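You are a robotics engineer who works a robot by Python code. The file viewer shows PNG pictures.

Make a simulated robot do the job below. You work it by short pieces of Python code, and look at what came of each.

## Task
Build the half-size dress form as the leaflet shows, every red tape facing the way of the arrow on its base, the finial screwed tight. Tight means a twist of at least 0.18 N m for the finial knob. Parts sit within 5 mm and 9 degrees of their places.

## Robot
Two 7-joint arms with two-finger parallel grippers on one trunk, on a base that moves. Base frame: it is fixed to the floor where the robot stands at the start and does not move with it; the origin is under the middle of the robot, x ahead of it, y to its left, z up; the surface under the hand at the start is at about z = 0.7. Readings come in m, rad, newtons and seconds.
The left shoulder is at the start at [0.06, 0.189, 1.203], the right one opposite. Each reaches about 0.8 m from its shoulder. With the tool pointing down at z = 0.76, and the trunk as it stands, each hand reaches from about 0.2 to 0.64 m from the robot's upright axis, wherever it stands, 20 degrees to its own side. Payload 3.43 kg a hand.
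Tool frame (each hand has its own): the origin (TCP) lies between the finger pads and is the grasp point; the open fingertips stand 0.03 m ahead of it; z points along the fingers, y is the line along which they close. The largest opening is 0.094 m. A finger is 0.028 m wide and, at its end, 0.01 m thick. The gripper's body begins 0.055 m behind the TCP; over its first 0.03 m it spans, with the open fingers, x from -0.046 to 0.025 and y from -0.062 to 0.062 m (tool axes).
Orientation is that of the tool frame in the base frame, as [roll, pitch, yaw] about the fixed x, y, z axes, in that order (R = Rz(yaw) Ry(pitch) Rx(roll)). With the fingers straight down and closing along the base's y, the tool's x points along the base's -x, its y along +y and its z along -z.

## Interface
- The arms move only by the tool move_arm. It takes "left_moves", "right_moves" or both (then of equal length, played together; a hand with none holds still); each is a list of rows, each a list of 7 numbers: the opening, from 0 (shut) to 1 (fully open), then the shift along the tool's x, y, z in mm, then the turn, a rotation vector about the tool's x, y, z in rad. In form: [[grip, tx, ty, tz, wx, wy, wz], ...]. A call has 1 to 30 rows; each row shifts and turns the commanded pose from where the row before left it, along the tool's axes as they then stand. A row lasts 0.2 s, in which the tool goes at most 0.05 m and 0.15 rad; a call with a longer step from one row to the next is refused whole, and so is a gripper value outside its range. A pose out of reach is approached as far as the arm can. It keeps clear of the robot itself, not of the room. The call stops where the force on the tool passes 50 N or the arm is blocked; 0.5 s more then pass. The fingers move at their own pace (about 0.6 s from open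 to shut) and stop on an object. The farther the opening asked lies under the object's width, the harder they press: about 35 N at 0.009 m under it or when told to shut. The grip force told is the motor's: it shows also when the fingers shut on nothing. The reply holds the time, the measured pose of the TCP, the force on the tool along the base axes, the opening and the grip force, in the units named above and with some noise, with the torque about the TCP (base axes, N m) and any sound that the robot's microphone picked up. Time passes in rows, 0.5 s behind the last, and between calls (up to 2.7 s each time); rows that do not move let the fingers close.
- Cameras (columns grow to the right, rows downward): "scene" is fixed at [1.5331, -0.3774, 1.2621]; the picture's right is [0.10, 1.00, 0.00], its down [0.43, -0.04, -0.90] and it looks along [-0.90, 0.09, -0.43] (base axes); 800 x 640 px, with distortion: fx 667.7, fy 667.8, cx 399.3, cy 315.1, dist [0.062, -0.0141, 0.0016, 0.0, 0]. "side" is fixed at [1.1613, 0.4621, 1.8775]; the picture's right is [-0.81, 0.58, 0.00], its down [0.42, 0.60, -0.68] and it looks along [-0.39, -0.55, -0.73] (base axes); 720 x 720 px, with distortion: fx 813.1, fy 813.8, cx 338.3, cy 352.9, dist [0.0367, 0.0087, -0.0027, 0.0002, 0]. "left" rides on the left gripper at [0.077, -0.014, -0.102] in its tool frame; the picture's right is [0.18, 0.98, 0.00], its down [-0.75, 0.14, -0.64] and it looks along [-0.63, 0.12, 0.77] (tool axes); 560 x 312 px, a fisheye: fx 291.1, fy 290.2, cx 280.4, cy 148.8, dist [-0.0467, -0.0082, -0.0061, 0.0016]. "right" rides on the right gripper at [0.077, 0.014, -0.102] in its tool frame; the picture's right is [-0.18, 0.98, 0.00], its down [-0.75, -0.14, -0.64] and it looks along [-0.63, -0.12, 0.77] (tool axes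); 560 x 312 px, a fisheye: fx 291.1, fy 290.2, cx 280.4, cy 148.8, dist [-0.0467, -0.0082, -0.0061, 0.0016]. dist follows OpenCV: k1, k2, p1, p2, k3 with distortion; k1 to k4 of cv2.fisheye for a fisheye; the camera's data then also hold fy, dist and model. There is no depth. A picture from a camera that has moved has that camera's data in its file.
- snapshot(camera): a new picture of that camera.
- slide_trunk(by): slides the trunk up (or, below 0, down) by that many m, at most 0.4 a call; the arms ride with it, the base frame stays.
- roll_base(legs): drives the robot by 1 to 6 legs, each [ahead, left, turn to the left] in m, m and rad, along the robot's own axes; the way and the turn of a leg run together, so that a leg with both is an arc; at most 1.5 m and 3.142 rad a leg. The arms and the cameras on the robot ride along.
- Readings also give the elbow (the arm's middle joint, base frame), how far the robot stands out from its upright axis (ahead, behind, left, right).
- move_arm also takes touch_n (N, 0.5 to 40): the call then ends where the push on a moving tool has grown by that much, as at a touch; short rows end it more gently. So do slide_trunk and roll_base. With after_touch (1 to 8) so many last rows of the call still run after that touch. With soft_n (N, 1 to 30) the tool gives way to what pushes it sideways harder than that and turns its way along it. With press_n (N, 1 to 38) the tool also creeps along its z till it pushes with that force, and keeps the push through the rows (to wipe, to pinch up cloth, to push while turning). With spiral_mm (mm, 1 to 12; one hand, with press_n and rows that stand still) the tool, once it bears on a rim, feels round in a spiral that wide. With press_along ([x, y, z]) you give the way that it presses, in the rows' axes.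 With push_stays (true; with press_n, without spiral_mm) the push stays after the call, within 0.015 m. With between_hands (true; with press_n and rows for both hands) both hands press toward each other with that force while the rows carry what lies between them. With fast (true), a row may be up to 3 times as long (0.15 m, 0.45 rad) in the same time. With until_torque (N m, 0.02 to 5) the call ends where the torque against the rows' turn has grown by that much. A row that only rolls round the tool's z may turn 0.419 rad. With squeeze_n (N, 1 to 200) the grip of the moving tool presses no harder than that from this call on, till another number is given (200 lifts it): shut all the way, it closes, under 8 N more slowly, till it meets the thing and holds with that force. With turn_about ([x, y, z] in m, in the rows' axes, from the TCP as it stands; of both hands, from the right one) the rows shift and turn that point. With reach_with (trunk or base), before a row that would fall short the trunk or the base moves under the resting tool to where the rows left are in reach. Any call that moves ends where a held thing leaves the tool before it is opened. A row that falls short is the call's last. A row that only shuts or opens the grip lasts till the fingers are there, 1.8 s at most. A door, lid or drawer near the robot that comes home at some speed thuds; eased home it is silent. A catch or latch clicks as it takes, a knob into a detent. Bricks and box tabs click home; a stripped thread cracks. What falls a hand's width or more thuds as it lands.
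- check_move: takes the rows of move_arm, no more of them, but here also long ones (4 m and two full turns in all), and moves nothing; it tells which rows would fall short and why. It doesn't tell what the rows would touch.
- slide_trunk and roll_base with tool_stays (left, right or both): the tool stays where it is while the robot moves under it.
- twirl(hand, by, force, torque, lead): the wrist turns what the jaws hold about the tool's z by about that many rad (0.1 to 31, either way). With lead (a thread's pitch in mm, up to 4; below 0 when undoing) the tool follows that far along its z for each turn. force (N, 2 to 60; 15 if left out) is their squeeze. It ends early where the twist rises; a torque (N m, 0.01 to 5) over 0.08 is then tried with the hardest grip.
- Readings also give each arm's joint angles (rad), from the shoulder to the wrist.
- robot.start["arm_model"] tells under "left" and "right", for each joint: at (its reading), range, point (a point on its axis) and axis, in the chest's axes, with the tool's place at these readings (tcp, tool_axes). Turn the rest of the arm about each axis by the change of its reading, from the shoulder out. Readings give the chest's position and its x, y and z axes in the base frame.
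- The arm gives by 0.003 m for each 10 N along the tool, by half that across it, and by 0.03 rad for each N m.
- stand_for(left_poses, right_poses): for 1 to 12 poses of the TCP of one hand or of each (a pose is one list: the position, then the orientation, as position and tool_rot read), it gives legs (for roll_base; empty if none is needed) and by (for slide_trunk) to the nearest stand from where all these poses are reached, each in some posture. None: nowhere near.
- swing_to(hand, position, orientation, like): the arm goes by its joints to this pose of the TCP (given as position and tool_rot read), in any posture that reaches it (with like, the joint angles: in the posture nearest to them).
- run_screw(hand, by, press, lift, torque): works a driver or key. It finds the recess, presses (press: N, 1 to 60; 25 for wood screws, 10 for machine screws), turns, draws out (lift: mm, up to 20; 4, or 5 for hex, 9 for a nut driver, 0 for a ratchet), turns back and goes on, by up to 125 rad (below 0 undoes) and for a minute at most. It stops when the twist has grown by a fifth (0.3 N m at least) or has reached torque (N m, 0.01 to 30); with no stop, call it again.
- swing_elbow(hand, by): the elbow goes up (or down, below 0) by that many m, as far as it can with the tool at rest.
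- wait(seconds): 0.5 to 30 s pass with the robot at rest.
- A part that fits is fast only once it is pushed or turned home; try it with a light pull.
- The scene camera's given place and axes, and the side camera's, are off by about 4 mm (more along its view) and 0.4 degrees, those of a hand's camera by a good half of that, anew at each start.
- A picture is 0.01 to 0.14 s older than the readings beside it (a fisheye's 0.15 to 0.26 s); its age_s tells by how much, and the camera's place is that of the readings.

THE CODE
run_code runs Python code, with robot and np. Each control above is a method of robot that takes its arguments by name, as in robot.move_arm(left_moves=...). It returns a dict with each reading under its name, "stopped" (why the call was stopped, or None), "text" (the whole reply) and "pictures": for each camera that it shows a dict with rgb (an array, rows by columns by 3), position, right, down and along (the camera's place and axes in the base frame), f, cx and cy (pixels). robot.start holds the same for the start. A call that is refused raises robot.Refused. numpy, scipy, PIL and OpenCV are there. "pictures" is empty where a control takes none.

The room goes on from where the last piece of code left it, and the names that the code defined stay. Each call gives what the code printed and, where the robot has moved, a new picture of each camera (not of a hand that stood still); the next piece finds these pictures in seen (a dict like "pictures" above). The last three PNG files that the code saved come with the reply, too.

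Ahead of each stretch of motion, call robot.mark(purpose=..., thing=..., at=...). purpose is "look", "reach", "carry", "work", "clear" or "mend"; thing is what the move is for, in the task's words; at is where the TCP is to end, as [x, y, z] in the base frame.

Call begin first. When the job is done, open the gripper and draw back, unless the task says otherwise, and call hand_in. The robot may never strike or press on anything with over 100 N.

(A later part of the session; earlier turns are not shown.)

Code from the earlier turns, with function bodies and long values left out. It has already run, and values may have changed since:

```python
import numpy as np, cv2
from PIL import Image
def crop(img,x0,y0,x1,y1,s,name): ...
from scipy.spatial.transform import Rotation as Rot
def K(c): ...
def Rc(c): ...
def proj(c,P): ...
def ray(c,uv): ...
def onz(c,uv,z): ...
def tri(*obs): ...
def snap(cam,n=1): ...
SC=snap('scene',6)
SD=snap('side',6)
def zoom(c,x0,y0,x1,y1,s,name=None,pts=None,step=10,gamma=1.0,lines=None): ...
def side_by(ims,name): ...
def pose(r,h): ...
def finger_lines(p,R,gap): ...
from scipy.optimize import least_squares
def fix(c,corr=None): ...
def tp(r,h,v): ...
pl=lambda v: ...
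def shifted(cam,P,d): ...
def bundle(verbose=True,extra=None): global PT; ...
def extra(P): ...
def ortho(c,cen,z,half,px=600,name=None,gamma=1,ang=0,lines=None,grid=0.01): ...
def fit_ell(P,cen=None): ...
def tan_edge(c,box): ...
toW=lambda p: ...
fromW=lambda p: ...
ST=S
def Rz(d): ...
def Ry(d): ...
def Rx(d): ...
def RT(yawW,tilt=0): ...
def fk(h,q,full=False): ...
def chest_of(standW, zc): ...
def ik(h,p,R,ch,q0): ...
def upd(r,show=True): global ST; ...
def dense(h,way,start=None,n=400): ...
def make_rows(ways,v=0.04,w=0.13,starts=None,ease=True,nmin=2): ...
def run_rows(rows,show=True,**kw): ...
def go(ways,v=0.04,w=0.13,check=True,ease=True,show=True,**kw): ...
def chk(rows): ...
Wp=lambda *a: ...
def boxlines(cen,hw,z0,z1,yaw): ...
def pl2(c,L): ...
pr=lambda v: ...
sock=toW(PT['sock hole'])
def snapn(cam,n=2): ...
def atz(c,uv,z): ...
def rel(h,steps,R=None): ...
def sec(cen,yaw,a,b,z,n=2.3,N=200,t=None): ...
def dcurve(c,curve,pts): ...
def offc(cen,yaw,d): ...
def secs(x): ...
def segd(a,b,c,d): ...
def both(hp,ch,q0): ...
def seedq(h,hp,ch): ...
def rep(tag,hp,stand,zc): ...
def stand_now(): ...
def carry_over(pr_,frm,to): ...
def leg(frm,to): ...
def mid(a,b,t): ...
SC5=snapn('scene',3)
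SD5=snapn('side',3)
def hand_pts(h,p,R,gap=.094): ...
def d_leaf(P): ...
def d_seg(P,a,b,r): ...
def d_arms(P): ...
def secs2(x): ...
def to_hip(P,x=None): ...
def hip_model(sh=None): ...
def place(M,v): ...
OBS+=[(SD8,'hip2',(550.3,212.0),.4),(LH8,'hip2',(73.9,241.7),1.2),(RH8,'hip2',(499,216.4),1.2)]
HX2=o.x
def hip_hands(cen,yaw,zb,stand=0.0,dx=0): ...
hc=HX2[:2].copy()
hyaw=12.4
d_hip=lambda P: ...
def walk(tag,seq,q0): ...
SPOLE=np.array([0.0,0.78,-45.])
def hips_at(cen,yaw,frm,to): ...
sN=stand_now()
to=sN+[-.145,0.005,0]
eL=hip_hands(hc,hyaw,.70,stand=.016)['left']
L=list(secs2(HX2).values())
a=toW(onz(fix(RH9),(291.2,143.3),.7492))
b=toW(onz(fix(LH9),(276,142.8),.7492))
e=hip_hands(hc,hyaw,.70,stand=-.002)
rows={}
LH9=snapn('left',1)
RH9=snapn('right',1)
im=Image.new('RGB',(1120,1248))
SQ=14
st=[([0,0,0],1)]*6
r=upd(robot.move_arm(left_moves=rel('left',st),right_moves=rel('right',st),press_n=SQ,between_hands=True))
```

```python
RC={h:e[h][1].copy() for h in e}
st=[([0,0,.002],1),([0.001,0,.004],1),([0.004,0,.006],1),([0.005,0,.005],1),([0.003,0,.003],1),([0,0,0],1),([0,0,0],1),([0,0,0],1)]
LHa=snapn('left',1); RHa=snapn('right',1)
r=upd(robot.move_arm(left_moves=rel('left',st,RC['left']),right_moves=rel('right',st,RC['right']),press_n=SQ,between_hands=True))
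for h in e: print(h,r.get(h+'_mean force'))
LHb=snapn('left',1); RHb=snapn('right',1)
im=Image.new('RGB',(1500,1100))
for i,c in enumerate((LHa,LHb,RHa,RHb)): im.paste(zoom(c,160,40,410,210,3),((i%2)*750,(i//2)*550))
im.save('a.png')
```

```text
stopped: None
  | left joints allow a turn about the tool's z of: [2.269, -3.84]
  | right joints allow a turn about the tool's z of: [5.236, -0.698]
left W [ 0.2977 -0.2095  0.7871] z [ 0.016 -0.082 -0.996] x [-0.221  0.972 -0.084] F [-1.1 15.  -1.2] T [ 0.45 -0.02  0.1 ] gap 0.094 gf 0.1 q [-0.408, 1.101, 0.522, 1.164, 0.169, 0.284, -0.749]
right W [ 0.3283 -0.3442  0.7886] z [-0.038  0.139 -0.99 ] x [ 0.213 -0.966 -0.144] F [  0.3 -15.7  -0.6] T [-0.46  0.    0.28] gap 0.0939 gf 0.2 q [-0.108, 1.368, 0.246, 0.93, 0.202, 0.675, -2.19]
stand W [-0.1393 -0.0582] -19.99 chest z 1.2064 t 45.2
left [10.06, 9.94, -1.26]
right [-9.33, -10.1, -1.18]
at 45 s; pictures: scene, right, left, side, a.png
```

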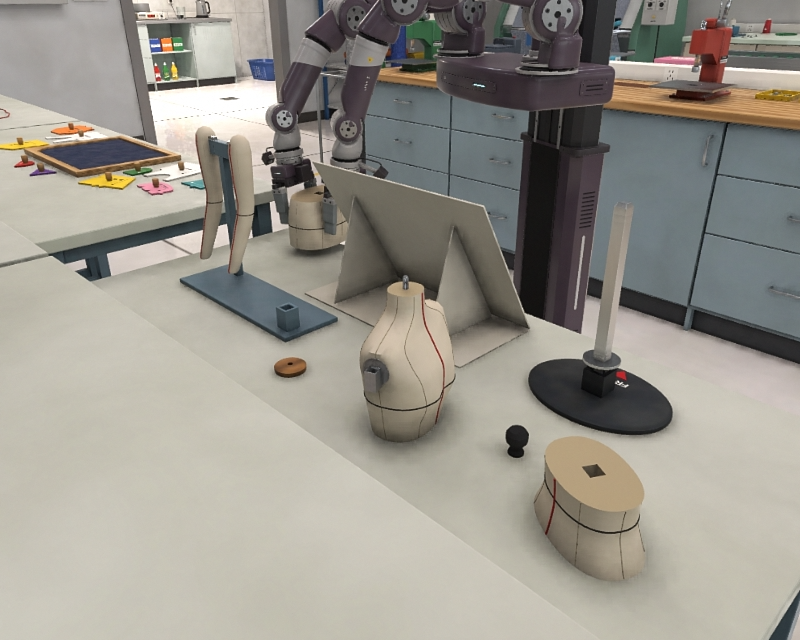

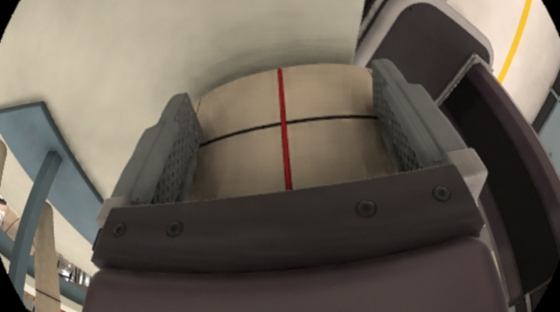

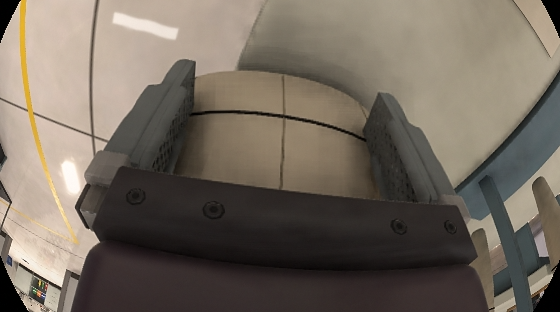

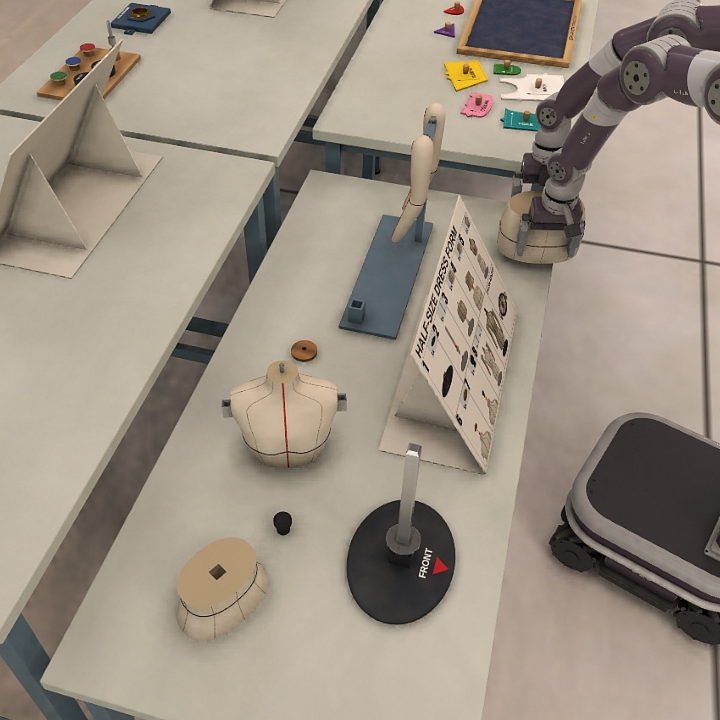

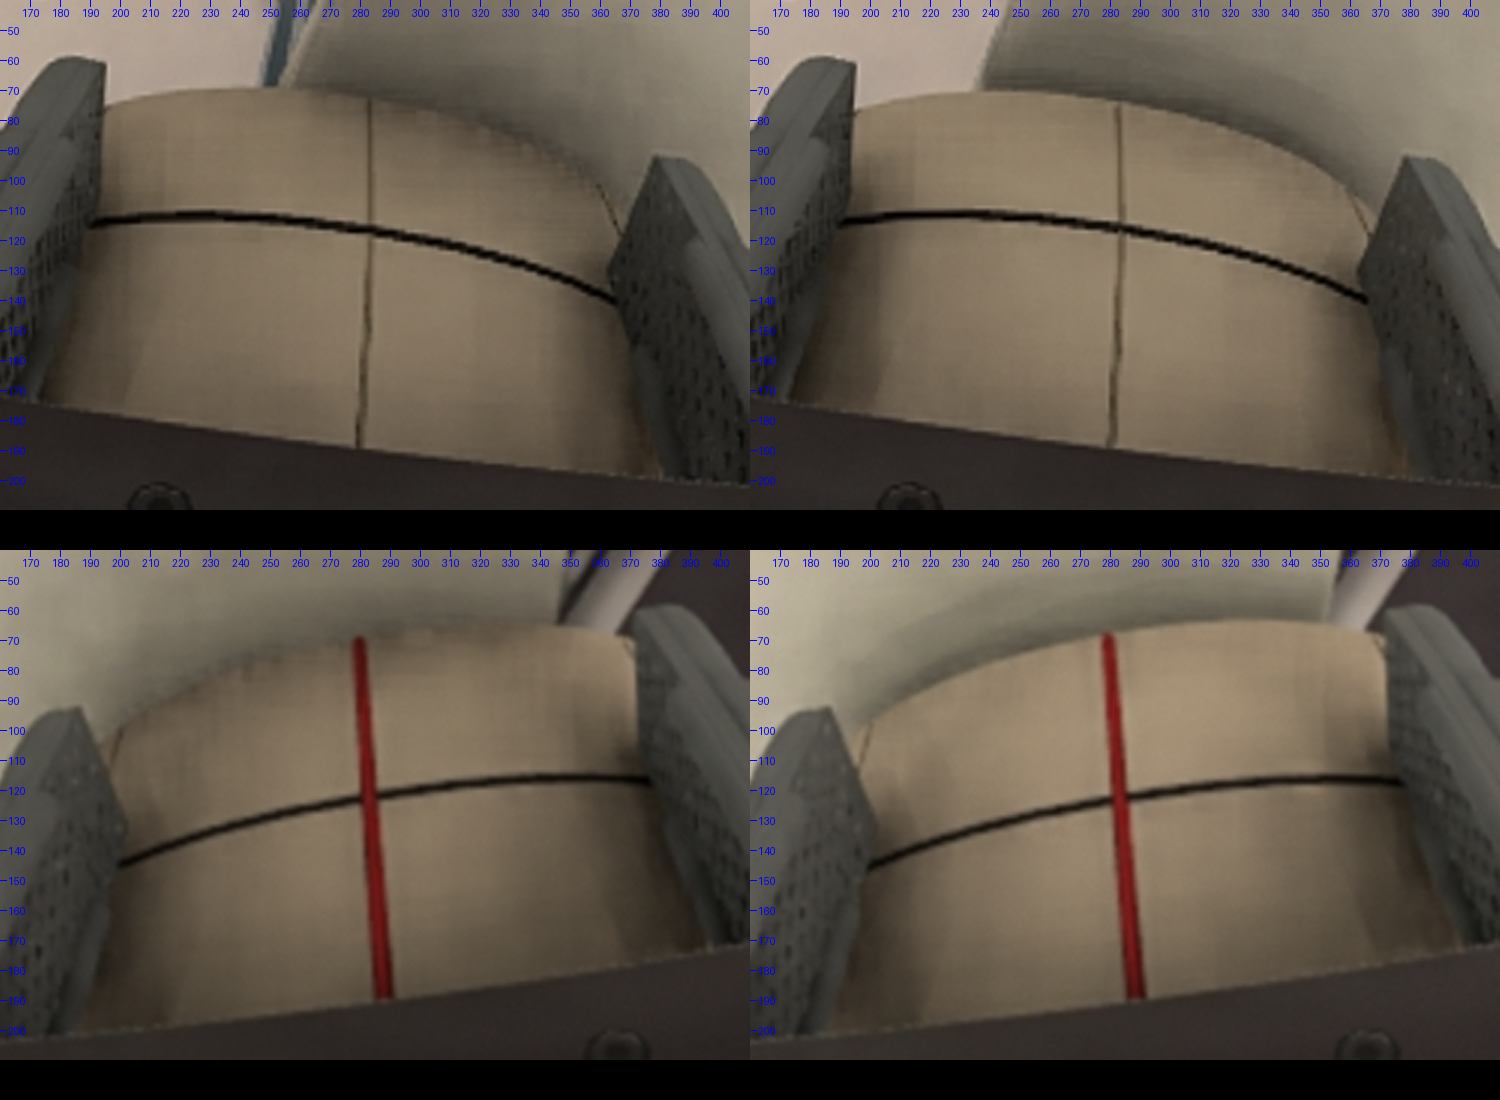

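```python
robot.mark(purpose='carry',thing='hips',at=(Wp(sock[0]-.064,sock[1],1.10)).tolist())
r=upd(robot.slide_trunk(by=0.2))
def pair_mid():
    a=tp(ST,'left',[-.014,0,.03]); b=tp(ST,'right',[-.014,0,.03]); d=toW(a-b)
    return (a+b)/2,np.degrees(np.arctan2(d[1],d[0]))-90,np.degrees(np.arcsin(d[2]/np.linalg.norm(d))),np.linalg.norm(d)
def pair_rows(dps,dws):
    "steps of the middle point (base) and rotation vectors (base) -> rows; returns rows and end orientations"
    out={}; end={}
    for h in ('left','right'):
        R=RC[h].copy(); out[h]=[]
        for dp,dw in zip(dps,dws):
            out[h].append([1,*(R.T@dp*1000).tolist(),*(R.T@dw).tolist()]); R=Rot.from_rotvec(dw).as_matrix()@R
        end[h]=R
    return out,end
m,yw,ro,sep=pair_mid(); print(toW(m),yw,ro,sep)
sN=stand_now(); c1,y1=hips_at(sock[:2]+[.0055,0],-91.3,SPOLE,sN); print(c1,y1)
n=24; t=np.linspace(0,1,n+1); s=t*t*(3-2*t)*.6+t*.4; sz=np.sin(np.pi/2*np.clip(t/.8,0,1))
m1=Wp(c1[0],c1[1],1.032+.041); dm=m1-m
Pm=m+np.outer(s,[dm[0],dm[1],0])+np.outer(sz*.7+s*.3,[0,0,dm[2]]); dps=np.diff(Pm,axis=0); dws=np.outer(np.diff(s)*np.radians(y1-yw),[0,0,1])
rows,RCend=pair_rows(dps,dws); pR=pose(ST,'right')[0]; about=(RC['right'].T@(m-pR)).tolist(); print(about,np.abs(dps).max(0),np.abs(dws).max())
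try: print(robot.check_move(left_moves=rows['left'],right_moves=rows['right'],turn_about=about)['text'])
except Exception as ex: print('EX',ex)
```

```text
stopped: None
left W [ 0.2985 -0.2104  0.9868] z [ 0.017 -0.082 -0.996] x [-0.223  0.971 -0.084] F [-1.4 16.1 -0.5] T [0.47 0.01 0.08] gap 0.094 gf 0.1 q [-0.408, 1.096, 0.496, 1.199, 0.168, 0.283, -0.747]
right W [ 0.3291 -0.3433  0.9874] z [-0.038  0.139 -0.99 ] x [ 0.213 -0.966 -0.144] F [  2.1 -14.3  -0.4] T [-0.43  0.    0.22] gap 0.0939 gf 0.3 q [-0.11, 1.361, 0.216, 0.972, 0.202, 0.668, -2.19]
stand W [-0.1393 -0.0582] -19.99 chest z 1.4001 t 48.3
[ 0.3136 -0.276   0.9589] 12.931003300186845 -0.9231131195252691 0.10179376530762332
[ 0.3647 -0.0827] -66.289470816709
[-0.0637396238949627, 0.0007083698074467772, 0.0389501996595026] [0.0099 0.0044 0.0075] 0.0747739584626802
every row is in reach
at 48 s; pictures: scene, right, left, side
```

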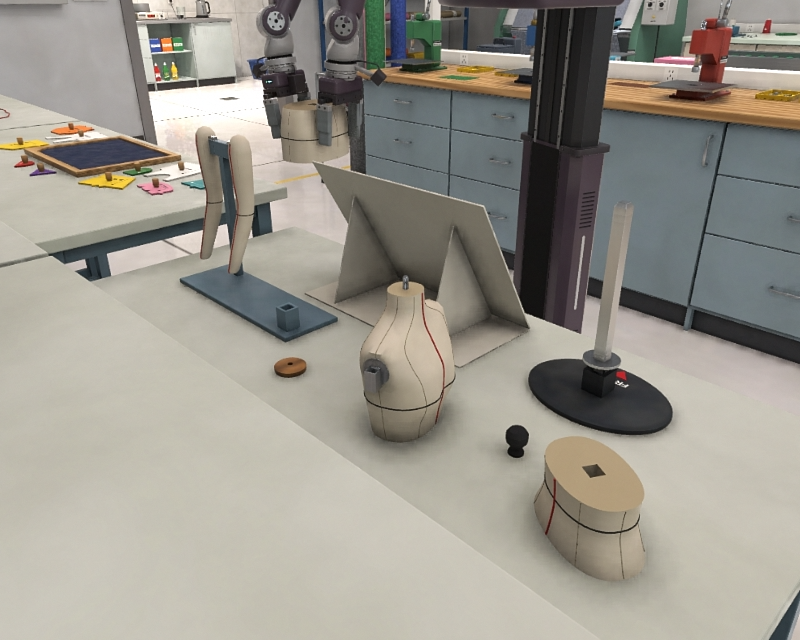

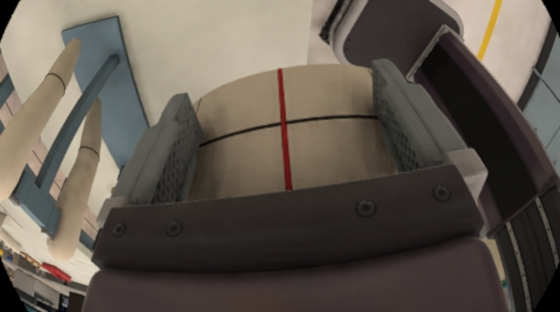

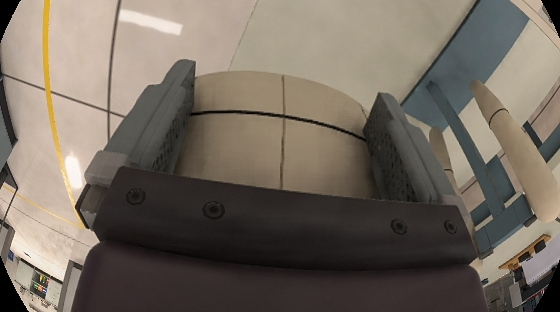

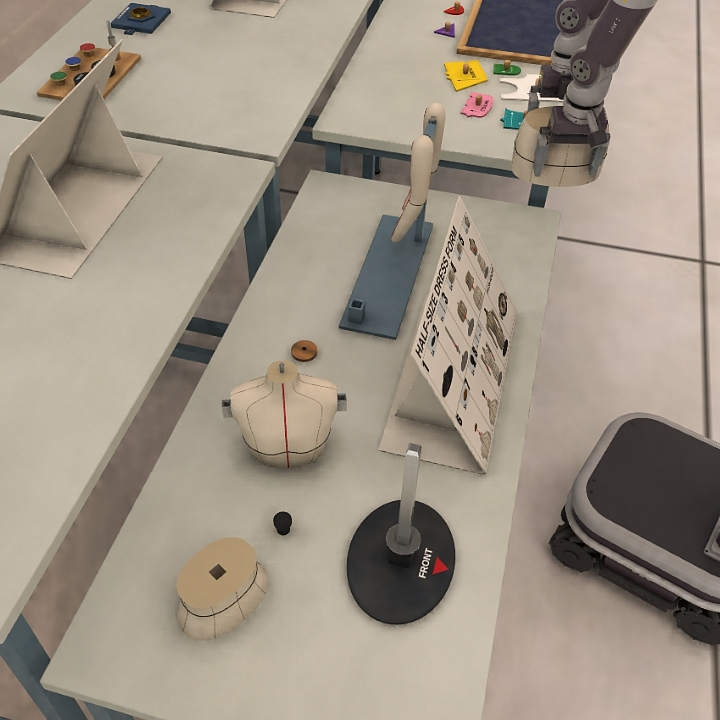

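```python
def pair_rows(m,dps,dws):
    out={}; end={}; u=pose(ST,'right')[0]-pose(ST,'left')[0]; u/=np.linalg.norm(u)
    for h,sg in (('left',1),('right',-1)):
        R=RC[h].copy(); a=pose(ST,h)[0]+sg*u*.0022-m; out[h]=[]
        for dp,dw in zip(dps,dws):
            Q=Rot.from_rotvec(dw).as_matrix(); d=dp+Q@a-a
            out[h].append([1,*(R.T@d*1000).tolist(),*(R.T@dw).tolist()]); R=Q@R; a=Q@a
        end[h]=R
    return out,end
def pair_go(m,dps,dws,**kw):
    global RC
    rows,end=pair_rows(m,dps,dws)
    r=upd(robot.move_arm(left_moves=rows['left'],right_moves=rows['right'],press_n=SQ,between_hands=True,**kw)); RC=end
    m_,yw,ro,sep=pair_mid(); print('mid',toW(m_),'yaw %.1f roll %.2f sep %.4f'%(yw,ro,sep)); return r
rows,_=pair_rows(m,dps,dws); chk(rows)
r=pair_go(m,dps,dws)
```

```text
24 rows: every row is in reach
stopped: None
  | left joints allow a turn about the tool's z of: [0.524, -2.269]
  | right joints allow a turn about the tool's z of: [2.618, -2.618]
  | heard: thud
left W [ 0.3992 -0.0729  1.1045] z [-0.112 -0.062 -0.992] x [ 0.914  0.385 -0.128] F [11.3 11.1 -3.2] T [-0.7   0.67 -0.31] gap 0.094 gf 0.0 q [-0.005, 0.841, 0.496, 1.19, 0.15, 0.703, -2.51]
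right W [ 0.3305 -0.09    1.1011] z [ 0.162  0.077 -0.984] x [-0.912 -0.369 -0.179] F [-11.2 -11.6   2.8] T [ 0.77 -0.88 -0.25] gap 0.0938 gf 0.0 q [-0.674, 0.972, 0.222, 1.393, 0.054, 0.375, -0.112]
stand W [-0.1393 -0.0582] -19.99 chest z 1.4004 t 53.7
mid [ 0.3656 -0.0813  1.0753] yaw -86.1 roll 4.00 sep 0.0350
at 54 s; pictures: scene, right, left, side
```

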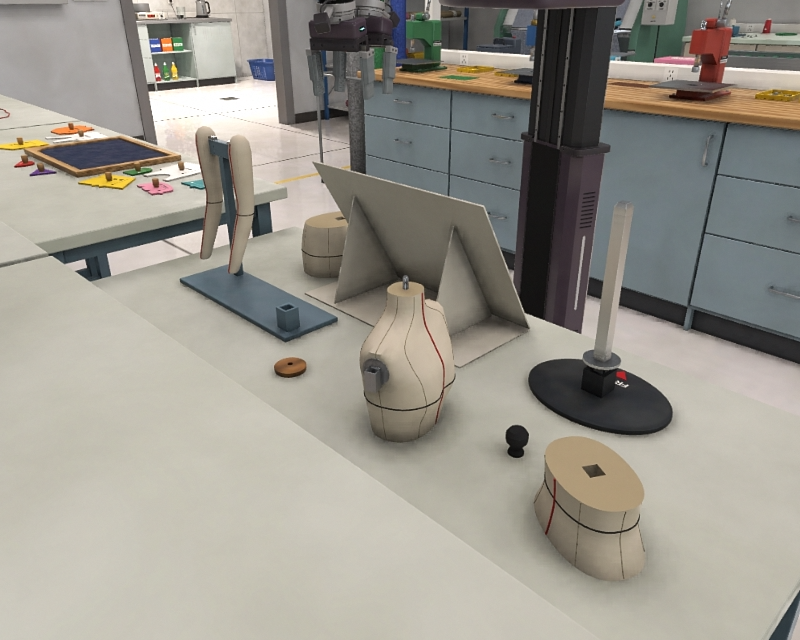

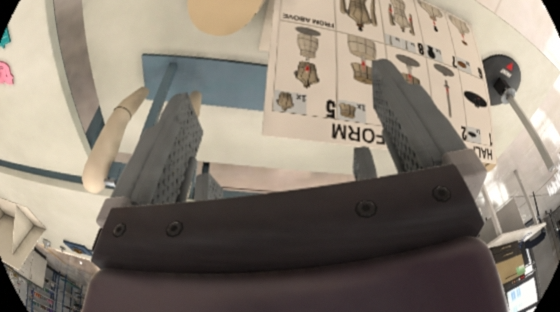

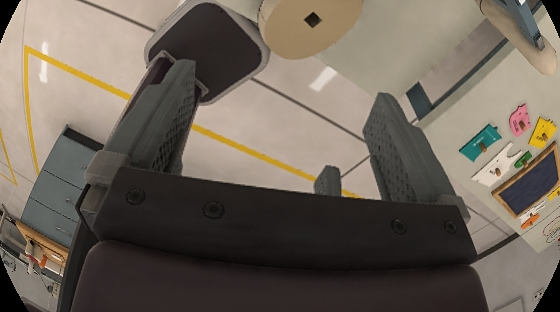

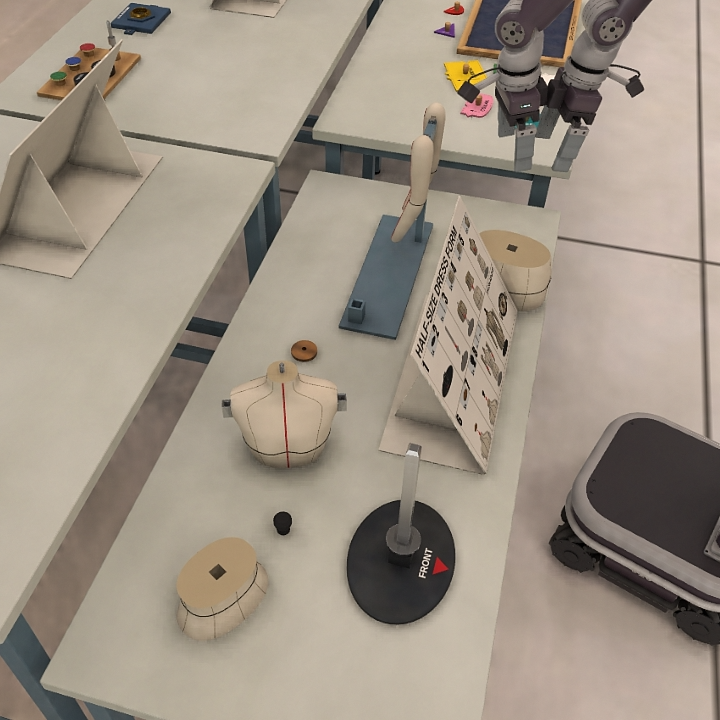

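```python
u=Rz(25)@[1,0,0]
robot.mark(purpose='mend',thing='hips',at=(pose(ST,'right')[0]-fromW(u)*.05).tolist())
fr=[.008,.017,.017,.008]
r=upd(robot.move_arm(left_moves=rel('left',[(u*f,1) for f in fr]),right_moves=rel('right',[(-u*f,1) for f in fr])))
SC10=snapn('scene',4); SD10=snapn('side',4); LH10=snapn('left',2); RH10=snapn('right',2); ST10=dict(ST)
side_by([zoom(SC10,280,150,400,320,6),zoom(SD10,445,185,565,335,6)],'a.png')
im=Image.new('RGB',(1400,1560)); im.paste(zoom(LH10,0,0,560,312,2.5,step=20),(0,0)); im.paste(zoom(RH10,0,0,560,312,2.5,step=20),(0,780)); im.save('b.png')
d=np.abs(SC10['rgb'].astype(int)-SC5['rgb']).max(2); d2=np.abs(SD10['rgb'].astype(int)-SD5['rgb']).max(2)
side_by([Image.fromarray(np.clip(d*4,0,255).astype(np.uint8)),Image.fromarray(np.clip(d2*4,0,255).astype(np.uint8))],'c.png')
```

```text
stopped: None
  | left joints allow a turn about the tool's z of: [0.524, -5.411]
  | right joints allow a turn about the tool's z of: [3.142, -2.793]
left W [ 0.4409 -0.055   1.1031] z [-0.097 -0.043 -0.994] x [ 0.912  0.397 -0.106] F [-0.7  1.   0. ] T [-0.03  0.01  0.02] gap 0.094 gf 0.0 q [0.047, 0.956, 0.414, 1.052, 0.096, 0.801, -2.499]
right W [ 0.2876 -0.1103  1.1026] z [ 0.144  0.059 -0.988] x [-0.91  -0.384 -0.155] F [ 1.1 -1.2  0.2] T [ 0.   -0.01 -0.01] gap 0.0938 gf 0.2 q [-0.667, 0.848, 0.3, 1.567, 0.045, 0.271, -0.126]
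stand W [-0.1393 -0.0582] -19.99 chest z 1.4004 t 55.5
at 56 s; pictures: scene, right, left, side, a.png, b.png, c.png
```

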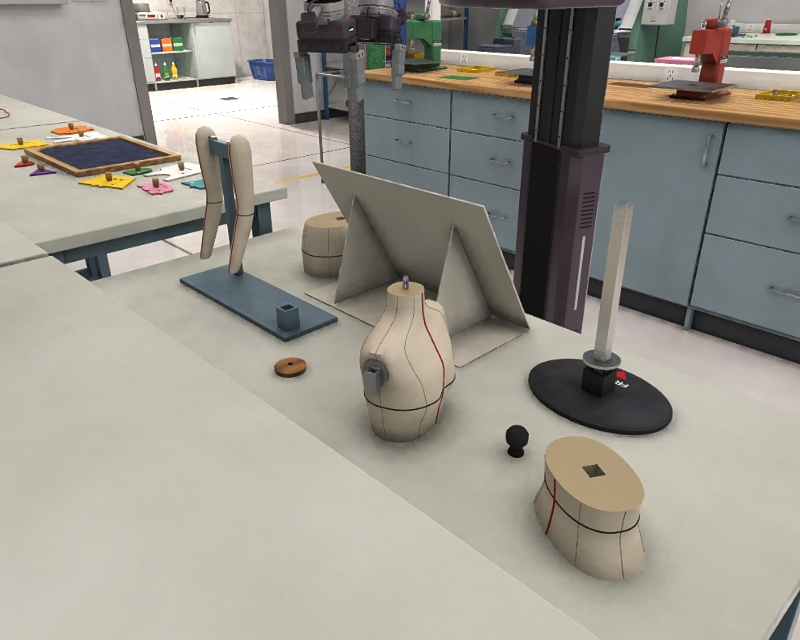

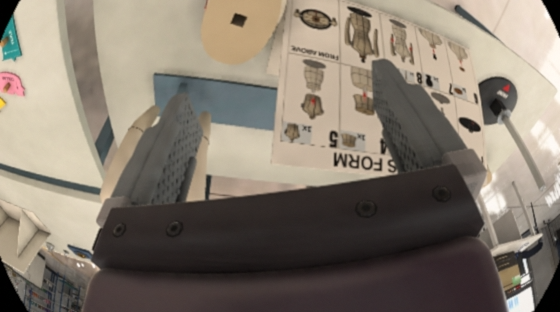

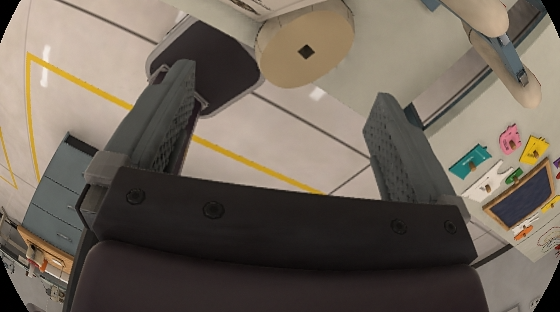

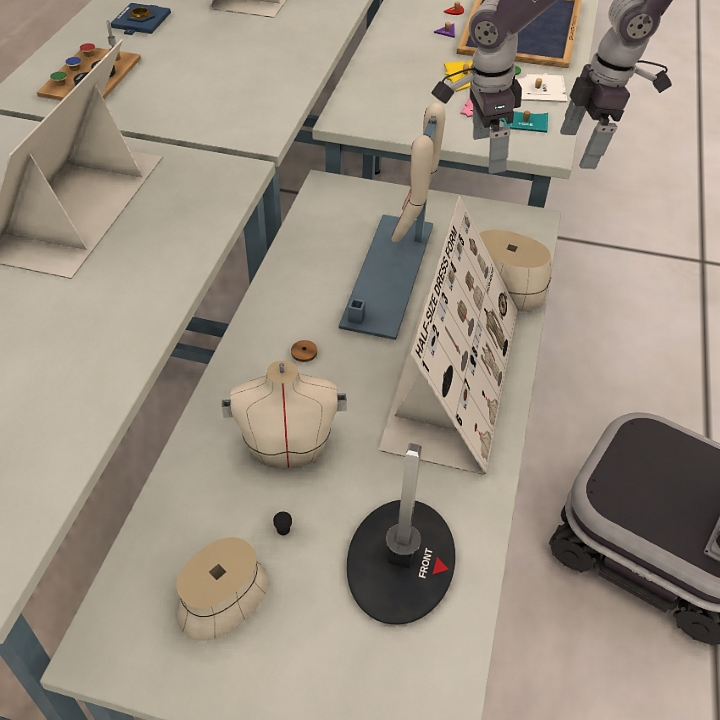

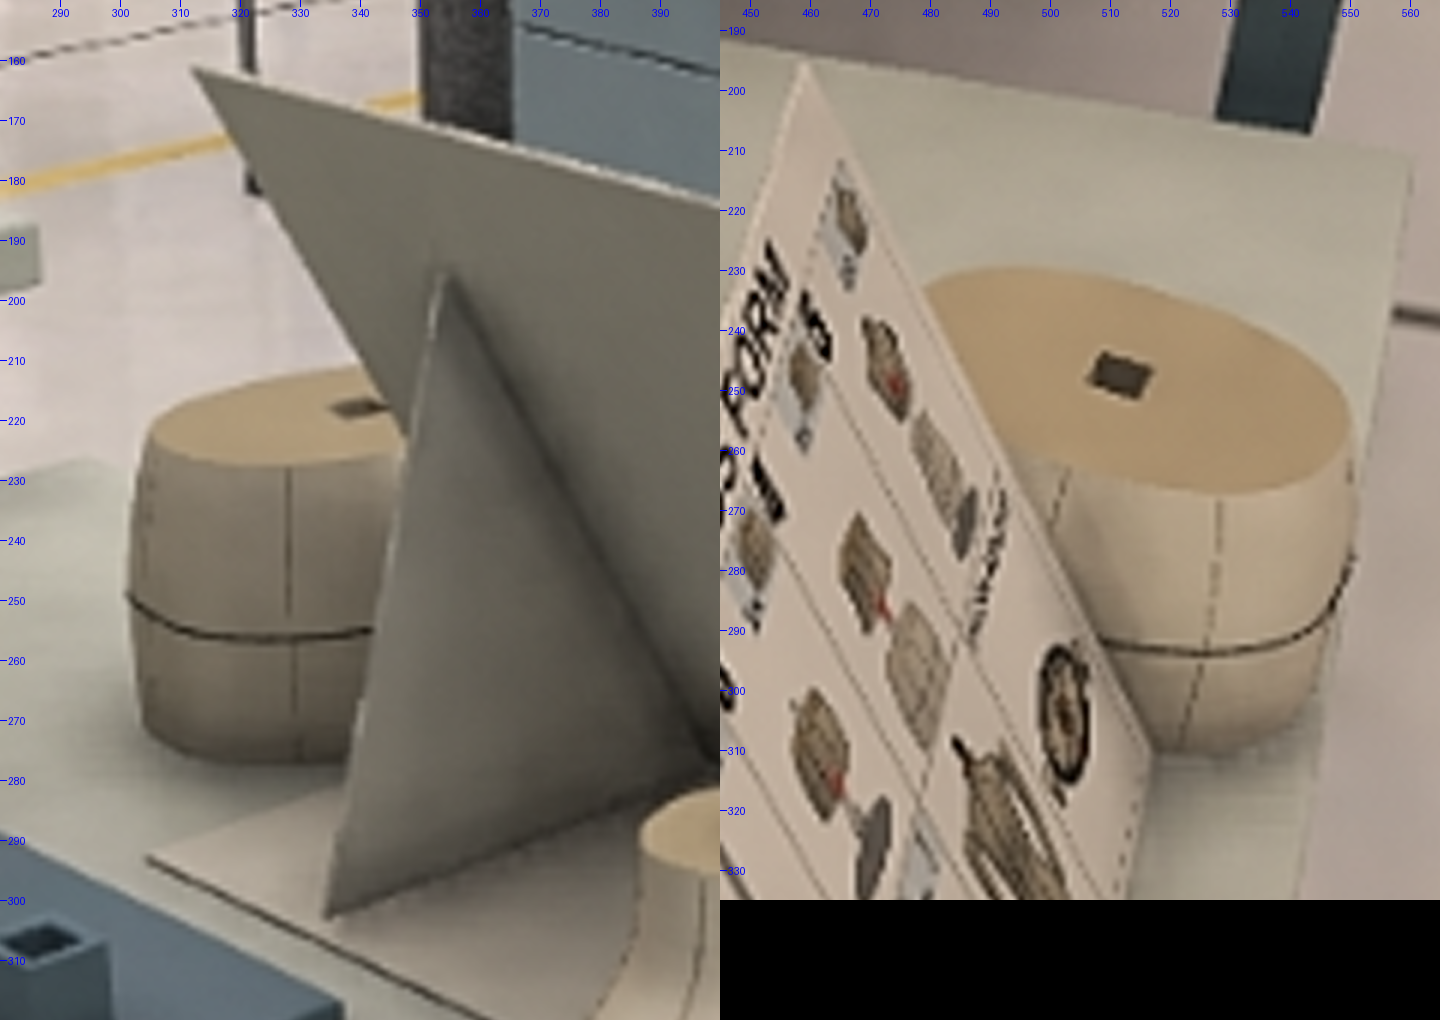

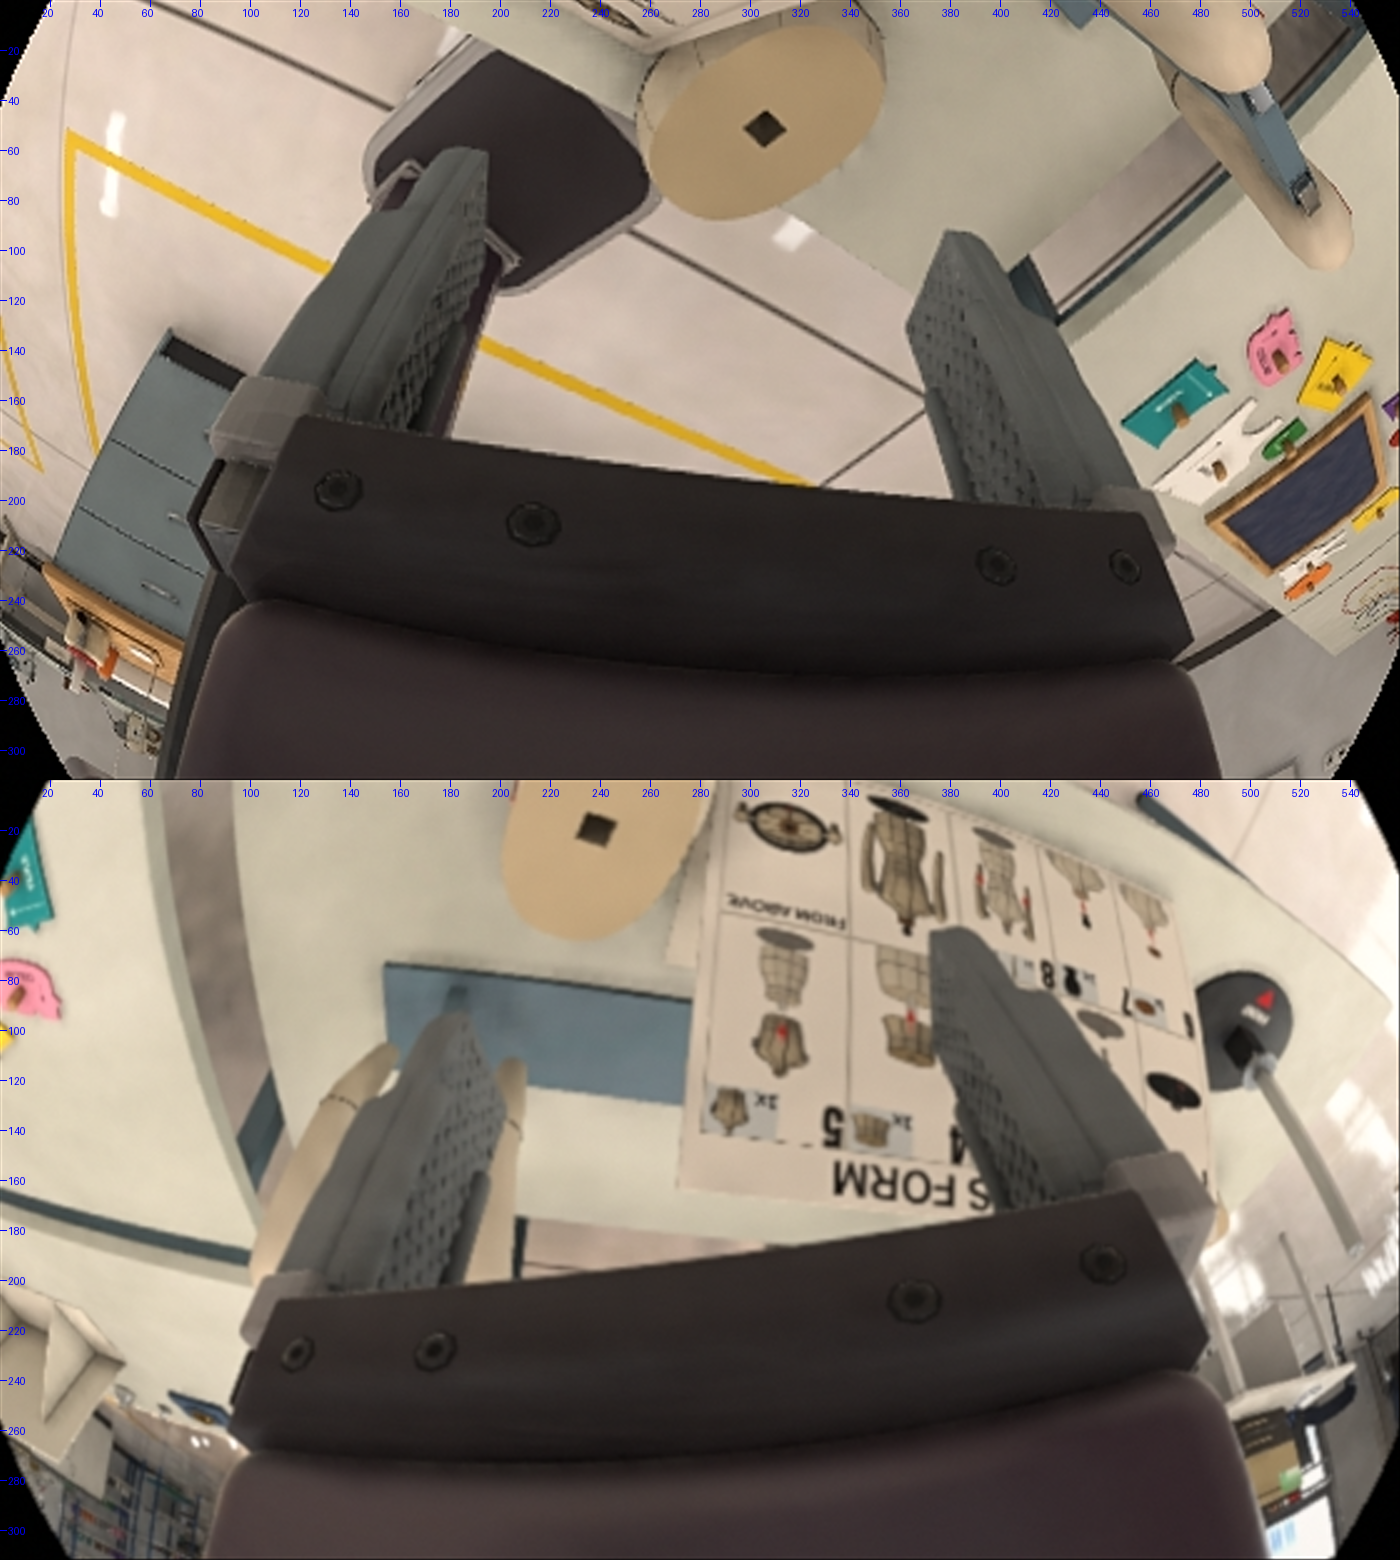

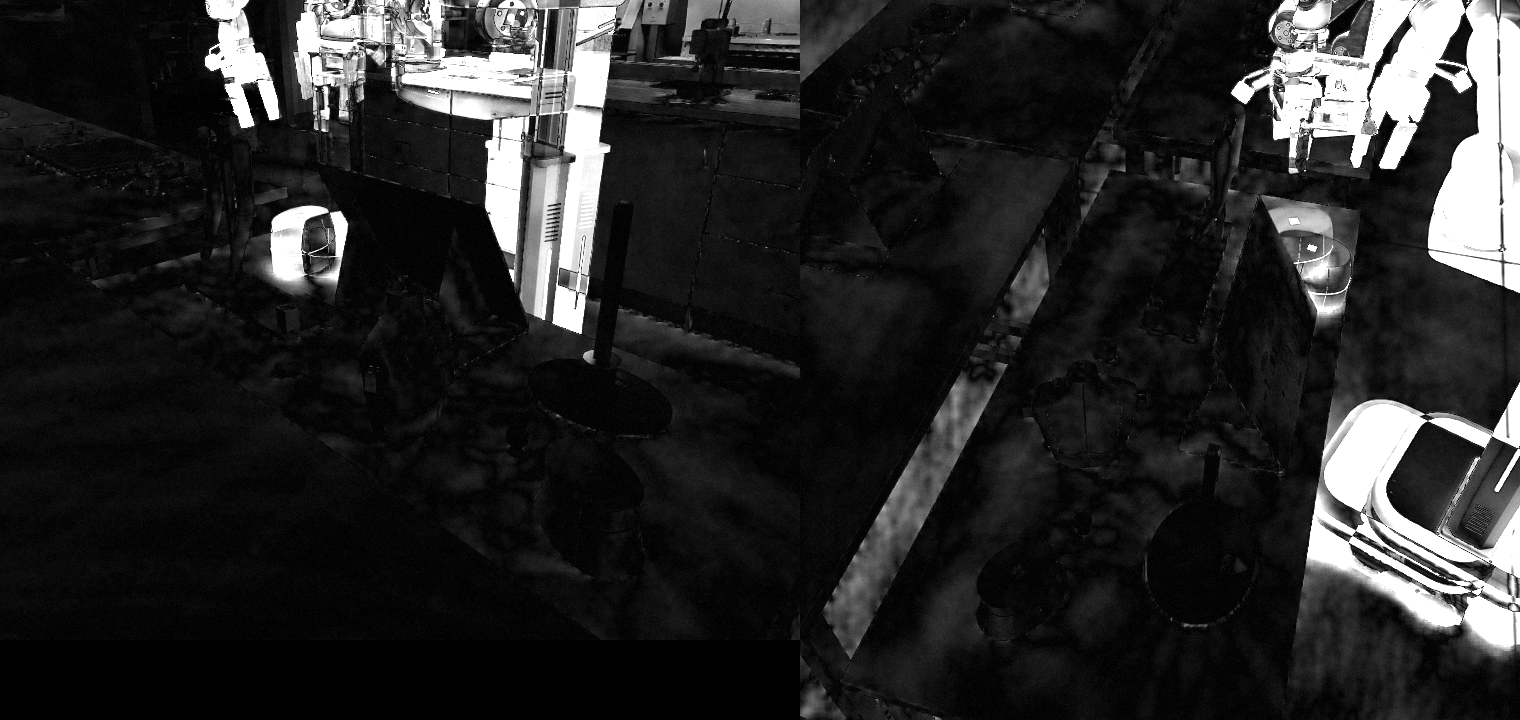

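```python
OBS+=[(SD10,'hip3',(511.7,247.5),.4),(LH10,'hip3',(306,51.5),1),(RH10,'hip3',(238.3,19.8),1),(SC10,'hip3',(340.3,217.8),.7)]
bundle(extra=extra); sc,sd=fix(SC),fix(SD); lh,rh=fix(LH10),fix(RH10); h3=toW(PT['hip3']); print(h3)
HM=hip_model(HX2)
D=[('T',sd,[(480,232.3),(494,229.2),(510,230.5),(530,236.5),(544,244.5),(550,254),(547,262.5),(538,266.5),(528.3,267.3),(515,265.8),(503.5,262.8)]),
('T',sc,[(305,221.5),(312,216),(325,212.3),(338,210.7),(310,225.3),(328,227.7),(343,226.3)]),
('T',lh,[(260,62),(268,40),(285,23),(305,13),(328,10),(345,17),(352.5,33),(346,55),(328,74),(305,85),(288,88),(270,82)]),
('T',rh,[(201,33),(207,52),(220,61.5),(234,63.7),(250,57.5),(265,43),(276,22),(205,10)]),
('B',sd,[(508,291.3),(517,293),(526,293.7),(538,292),(546,287),(550,280)]),
('B',sc,[(301.5,249),(310,254.3),(328.5,256.3),(342,255)]),
('O',sd,[(518,310),(530,309.5),(540,304.5)]),('O',sc,[(304.5,271),(313,275.5),(329.5,277),(337,276.7)])]
def r(v):
    s,R=place(HM,np.array([v[0],v[1],v[3],0,0,v[2]])); return np.r_[np.concatenate([dcurve(c,s[k],p)/(1 if c['model']=='radial' else 2) for k,c,p in D]),(v[:2]-h3[:2])/.0007]
o=least_squares(r,[h3[0],h3[1],-20,.7],x_scale=[.01,.01,10,.01],loss='soft_l1'); print(o.x,np.sqrt(np.mean(o.fun**2))); H3=o.x
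s,_=place(HM,np.array([H3[0],H3[1],H3[3],0,0,H3[2]])); print('to leaflet',d_leaf(np.r_[toW(s['B']),toW(s['O'])]), 'max Y',toW(s['B'])[:,1].max())
print('tape at',toW(onz(rh,(205,3),.805)))
# top view of the neighbourhood
import matplotlib; matplotlib.use('Agg'); import matplotlib.pyplot as plt
def topview(hands=(),extra_=(),lim=(.15,.7,-.45,.1),name='a.png'):
    f,a=plt.subplots(figsize=(9,9)); a.set_aspect(1)
    for k in s: q=toW(s[k]); a.plot(q[:,0],q[:,1],'k',lw=.6)
    a.plot([.331,.484],[-.0745,-.0745],'r'); a.plot([.331,.331],[-.0745,.1],'r'); a.plot([.484,.484],[-.0745,.1],'r--'); a.axvline(.275,c='gray')
    for c in ((.575,-.175),(.575,-.298)): a.add_patch(plt.Circle(c,.02,color='tan'))
    a.add_patch(plt.Rectangle((.565,-.246),.02,.02,color='b'))
    for P in hands: sc_=a.scatter(P[:,0],P[:,1],c=P[:,2],s=6,vmin=.72,vmax=.95)
    a.set_xlim(lim[:2]); a.set_ylim(lim[2:]); a.grid(); f.savefig(name,dpi=100); plt.close(f)
def end_hands(cen,yaw,zb,stand=0.0,gap=.084,bl=8,br=8,hz=.041):
    out={}; xc=.0895*(1-(gap/2/.059)**2.28)**(1/2.28)
    for h,sg,beta in (('left',-1,bl),('right',1,br)):
        R=RT(yaw+(0 if sg<0 else 180),beta); c=fromW(np.array([cen[0],cen[1],zb+hz])+Rz(yaw)@[sg*(xc+stand),.005,0])
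        out[h]=(c-R@[-.014,0,.03],R)
    return out
eh=end_hands(H3[:2],H3[2],.70)
topview([hand_pts(h,*eh[h]) for h in eh])
for h in eh: P=hand_pts(h,*eh[h]); print(h,toW(eh[h][0]),d_leaf(P),d_arms(P))
```

```text
scene [-0.0011  0.0034  0.004   0.0039  0.0007 -0.0031]
side [-0.0003 -0.0025 -0.0007  0.001  -0.0064  0.0007]
left [-0.0018  0.0007  0.0025  0.0036 -0.0025  0.0015]
right [-0.0006  0.0016  0.0032  0.0019 -0.0012 -0.0023]
  big right stud top [-3.0453  2.0898]
rms 0.5035927266553428
[ 0.3673 -0.1419  0.8096]
[  0.3673  -0.1422 -11.4198   0.7003] 0.5735303072149972
to leaflet 0.0016870099666368788 max Y -0.07528137776090355
tape at [ 0.3486 -0.1942  0.805 ]
Traceback (most recent call last):
  File "code43", line 18, in <module>
    import matplotlib; matplotlib.use('Agg'); import matplotlib.pyplot as plt
    ^^^^^^^^^^^^^^^^^
ModuleNotFoundError: No module named 'matplotlib'
at 56 s; pictures: none, as the robot has not moved
```

```python
def end_hands(cen,yaw,zb,stand=0.0,gap=.088,beta=3,hz=.036):
    out={}; xc=.0895*(1-(gap/2/.059)**2.28)**(1/2.28)
    for h,sg in (('left',-1),('right',1)):
        R=RT(yaw+(0 if sg<0 else 180),beta); c=fromW(np.array([cen[0],cen[1],zb+hz])+Rz(yaw)@[sg*(xc+stand),.005,0])
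        out[h]=(c-R@[-.014,0,.03],R)
    return out
S2=np.array([-0.09,-0.20,-12.]); sN=stand_now(); dz=-0.315
c3=H3[:2].copy(); y3=H3[2]; cF=np.array([.352,-.298]); yF=-102
dragL=(Wp(c3[0],c3[1]+.002,.875),RT(y3-90,0)); parkR=(Wp(.315,-.47,.90),RT(yF+180,3))
tq={'left':carry_over((dragL[0]-[0,0,dz],dragL[1]),S2,sN),'right':carry_over((parkR[0]-[0,0,dz],parkR[1]),S2,sN)}
for h in tq: print(h,toW(tq[h][0]))
mR=mid(pose(ST,'right'),tq['right'],.6); mL=mid(pose(ST,'left'),tq['left'],.4)
rows,ps=make_rows({'left':[(*mL,1),(*tq['left'],1)],'right':[(*mR,1),(*tq['right'],1)]},v=.035,w=.11); chk(rows)
print('leaflet on the way down',[round(float(d_leaf(hand_pts('left',dragL[0]+[0,0,z],dragL[1]))),3) for z in np.linspace(-.036,.2,8)])
q0={h:np.array(ST[h+'_joint angles']) for h in ('left','right')}
q0=walk('ready',[({h:ps[h][i] for h in ps},sN,1.4) for i in range(3,len(ps['left']),3)],q0)
zc=1.4+dz
q0=walk('drag',[({'left':(Wp(*(c3+(cF-c3)*t),.839),RT(y3-90+(yF-y3)*t,0)),'right':parkR},S2,zc) for t in (0,.5,1)],q0)
q0=walk('grip',[(end_hands(cF,yF,.70),S2,zc)],q0)
```

```text
left [ 0.3219 -0.0626  1.19  ]
right [ 0.2243 -0.3819  1.215 ]
12 rows: every row is in reach
leaflet on the way down [0.054, 0.059, 0.063, 0.067, 0.075, 0.085, 0.098, 0.117]
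ready d 0.238 l [ 0.03  0.83  0.47  1.18  0.09  0.72 -2.28] 0.0000 r [-0.42  0.66  0.36  1.7   0.19  0.33 -0.8 ] 0.0000
ready d 0.293 l [-0.01  0.66  0.53  1.35  0.07  0.63 -2.02] 0.0000 r [-0.21  0.55  0.35  1.76  0.17  0.44 -1.25] 0.0000
ready d 0.330 l [-0.07  0.45  0.58  1.55  0.02  0.56 -1.62] 0.0000 r [-0.04  0.51  0.32  1.76  0.12  0.55 -1.56] 0.0000
drag d 0.339 l [-0.1   0.46  0.63  1.59 -0.    0.46 -1.46] 0.0000 r [ 0.01  0.5   0.31  1.75  0.1   0.59 -1.66] 0.0000
drag d 0.261 l [-0.29  0.53  0.59  1.5  -0.    0.52 -2.06] 0.0000 r [ 0.01  0.5   0.31  1.75  0.1   0.59 -1.66] 0.0000
drag d 0.183 l [-0.46  0.64  0.52  1.36 -0.    0.62 -2.68] 0.0000 r [ 0.01  0.5   0.31  1.75  0.1   0.59 -1.66] 0.0000
grip d 0.176 l [-0.25  0.76  0.57  1.4   0.13  0.4  -1.44] 0.0000 r [-0.23  0.85  0.38  1.55  0.15  0.36 -1.49] 0.0000
at 56 s; pictures: scene, side
```

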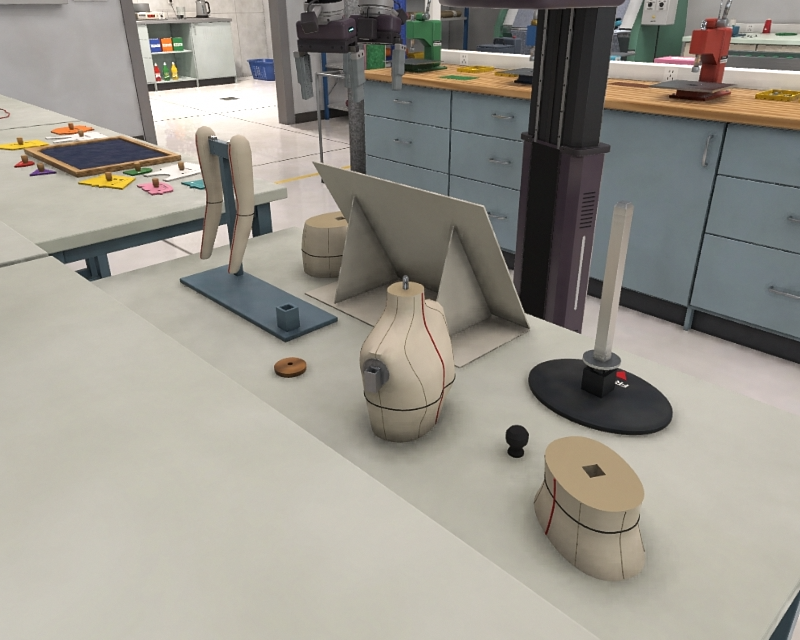

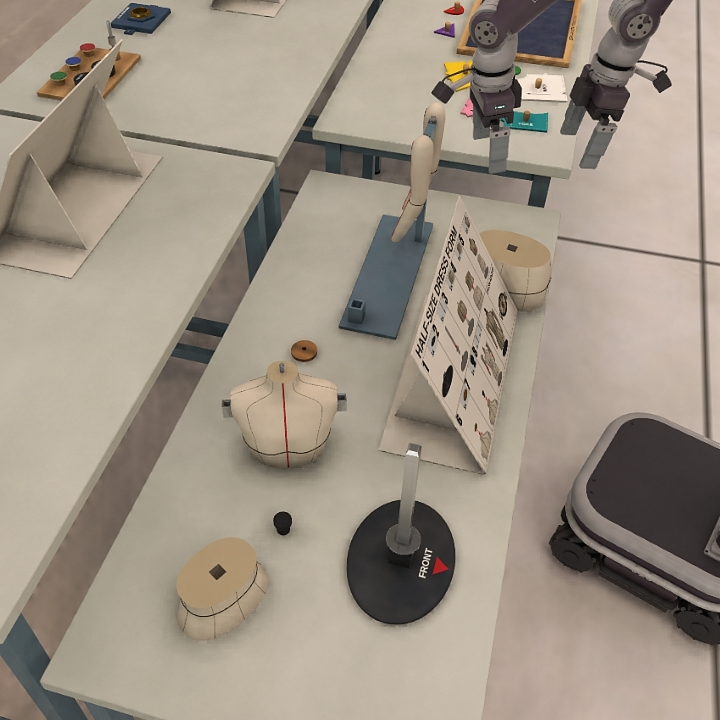

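```python
robot.mark(purpose='mend',thing='hips',at=dragL[0].tolist())
r=run_rows(rows)
if not r['stopped']: r=upd(robot.roll_base(legs=[leg(stand_now(),S2)]))
if not r['stopped']:
    print('left over',toW(pose(ST,'left')[0]),'want',toW(dragL[0]))
    if np.linalg.norm((pose(ST,'left')[0]-dragL[0])[:2])<.015: r=upd(robot.slide_trunk(by=dz))
LH11=snapn('left',1); s,_=place(HM,np.array([H3[0],H3[1],.70,0,0,H3[2]]))
zoom(LH11,0,0,560,312,2.5,'a.png',lines=pl2(LH11,list(s.values())),step=20)
```

```text
stopped: None
  | left joints allow a turn about the tool's z of: [1.396, -4.363]
  | right joints allow a turn about the tool's z of: [4.538, -1.222]
left W [ 0.3228 -0.0633  1.1916] z [-0.002  0.001 -1.   ] x [0.333 0.943 0.   ] F [ 0.3  0.3 -0.6] T [-0.   -0.02 -0.02] gap 0.094 gf 0.2 q [-0.101, 0.356, 0.607, 1.637, 0.002, 0.541, -1.463]
right W [ 0.2252 -0.3841  1.2159] z [ 0.01   0.052 -0.999] x [-0.344 -0.937 -0.052] F [0.  0.4 0.1] T [0.04 0.   0.  ] gap 0.0938 gf 0.1 q [0.014, 0.476, 0.325, 1.745, 0.091, 0.602, -1.658]
stand W [-0.1393 -0.0582] -19.99 chest z 1.4014 t 59.0
stopped: None
left W [ 0.3668 -0.141   1.1911] z [ 0.001 -0.003 -1.   ] x [ 0.201  0.98  -0.003] F [-0.1  0.1 -0.2] T [-0.   -0.02  0.02] gap 0.094 gf 0.1 q [-0.101, 0.353, 0.609, 1.642, 0.002, 0.538, -1.463]
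right W [ 0.3125 -0.4723  1.2171] z [ 0.006  0.05  -0.999] x [-0.21  -0.976 -0.05 ] F [ 1.1 -0.5 -0.3] T [0.01 0.   0.02] gap 0.0938 gf 0.2 q [0.014, 0.475, 0.326, 1.749, 0.091, 0.602, -1.658]
stand W [-0.087  -0.2002] -11.97 chest z 1.4003 t 60.5
left over [ 0.3668 -0.141   1.1911] want [ 0.3673 -0.1402  0.875 ]
stopped: None
left W [ 0.368  -0.1446  0.877 ] z [-0.002  0.002 -1.   ] x [0.203 0.979 0.001] F [-0.1 -0.1 -0.2] T [ 0.   -0.03  0.01] gap 0.094 gf 0.0 q [-0.101, 0.353, 0.609, 1.641, 0.002, 0.539, -1.463]
right W [ 0.3161 -0.4761  0.9017] z [ 0.002  0.053 -0.999] x [-0.211 -0.976 -0.052] F [-0.4 -0.8 -0.1] T [-0.04 -0.    0.03] gap 0.0938 gf 0.1 q [0.012, 0.469, 0.34, 1.735, 0.091, 0.607, -1.656]
stand W [-0.0869 -0.2002] -11.97 chest z 1.0858 t 65.0
at 65 s; pictures: scene, right, left, side, a.png
```

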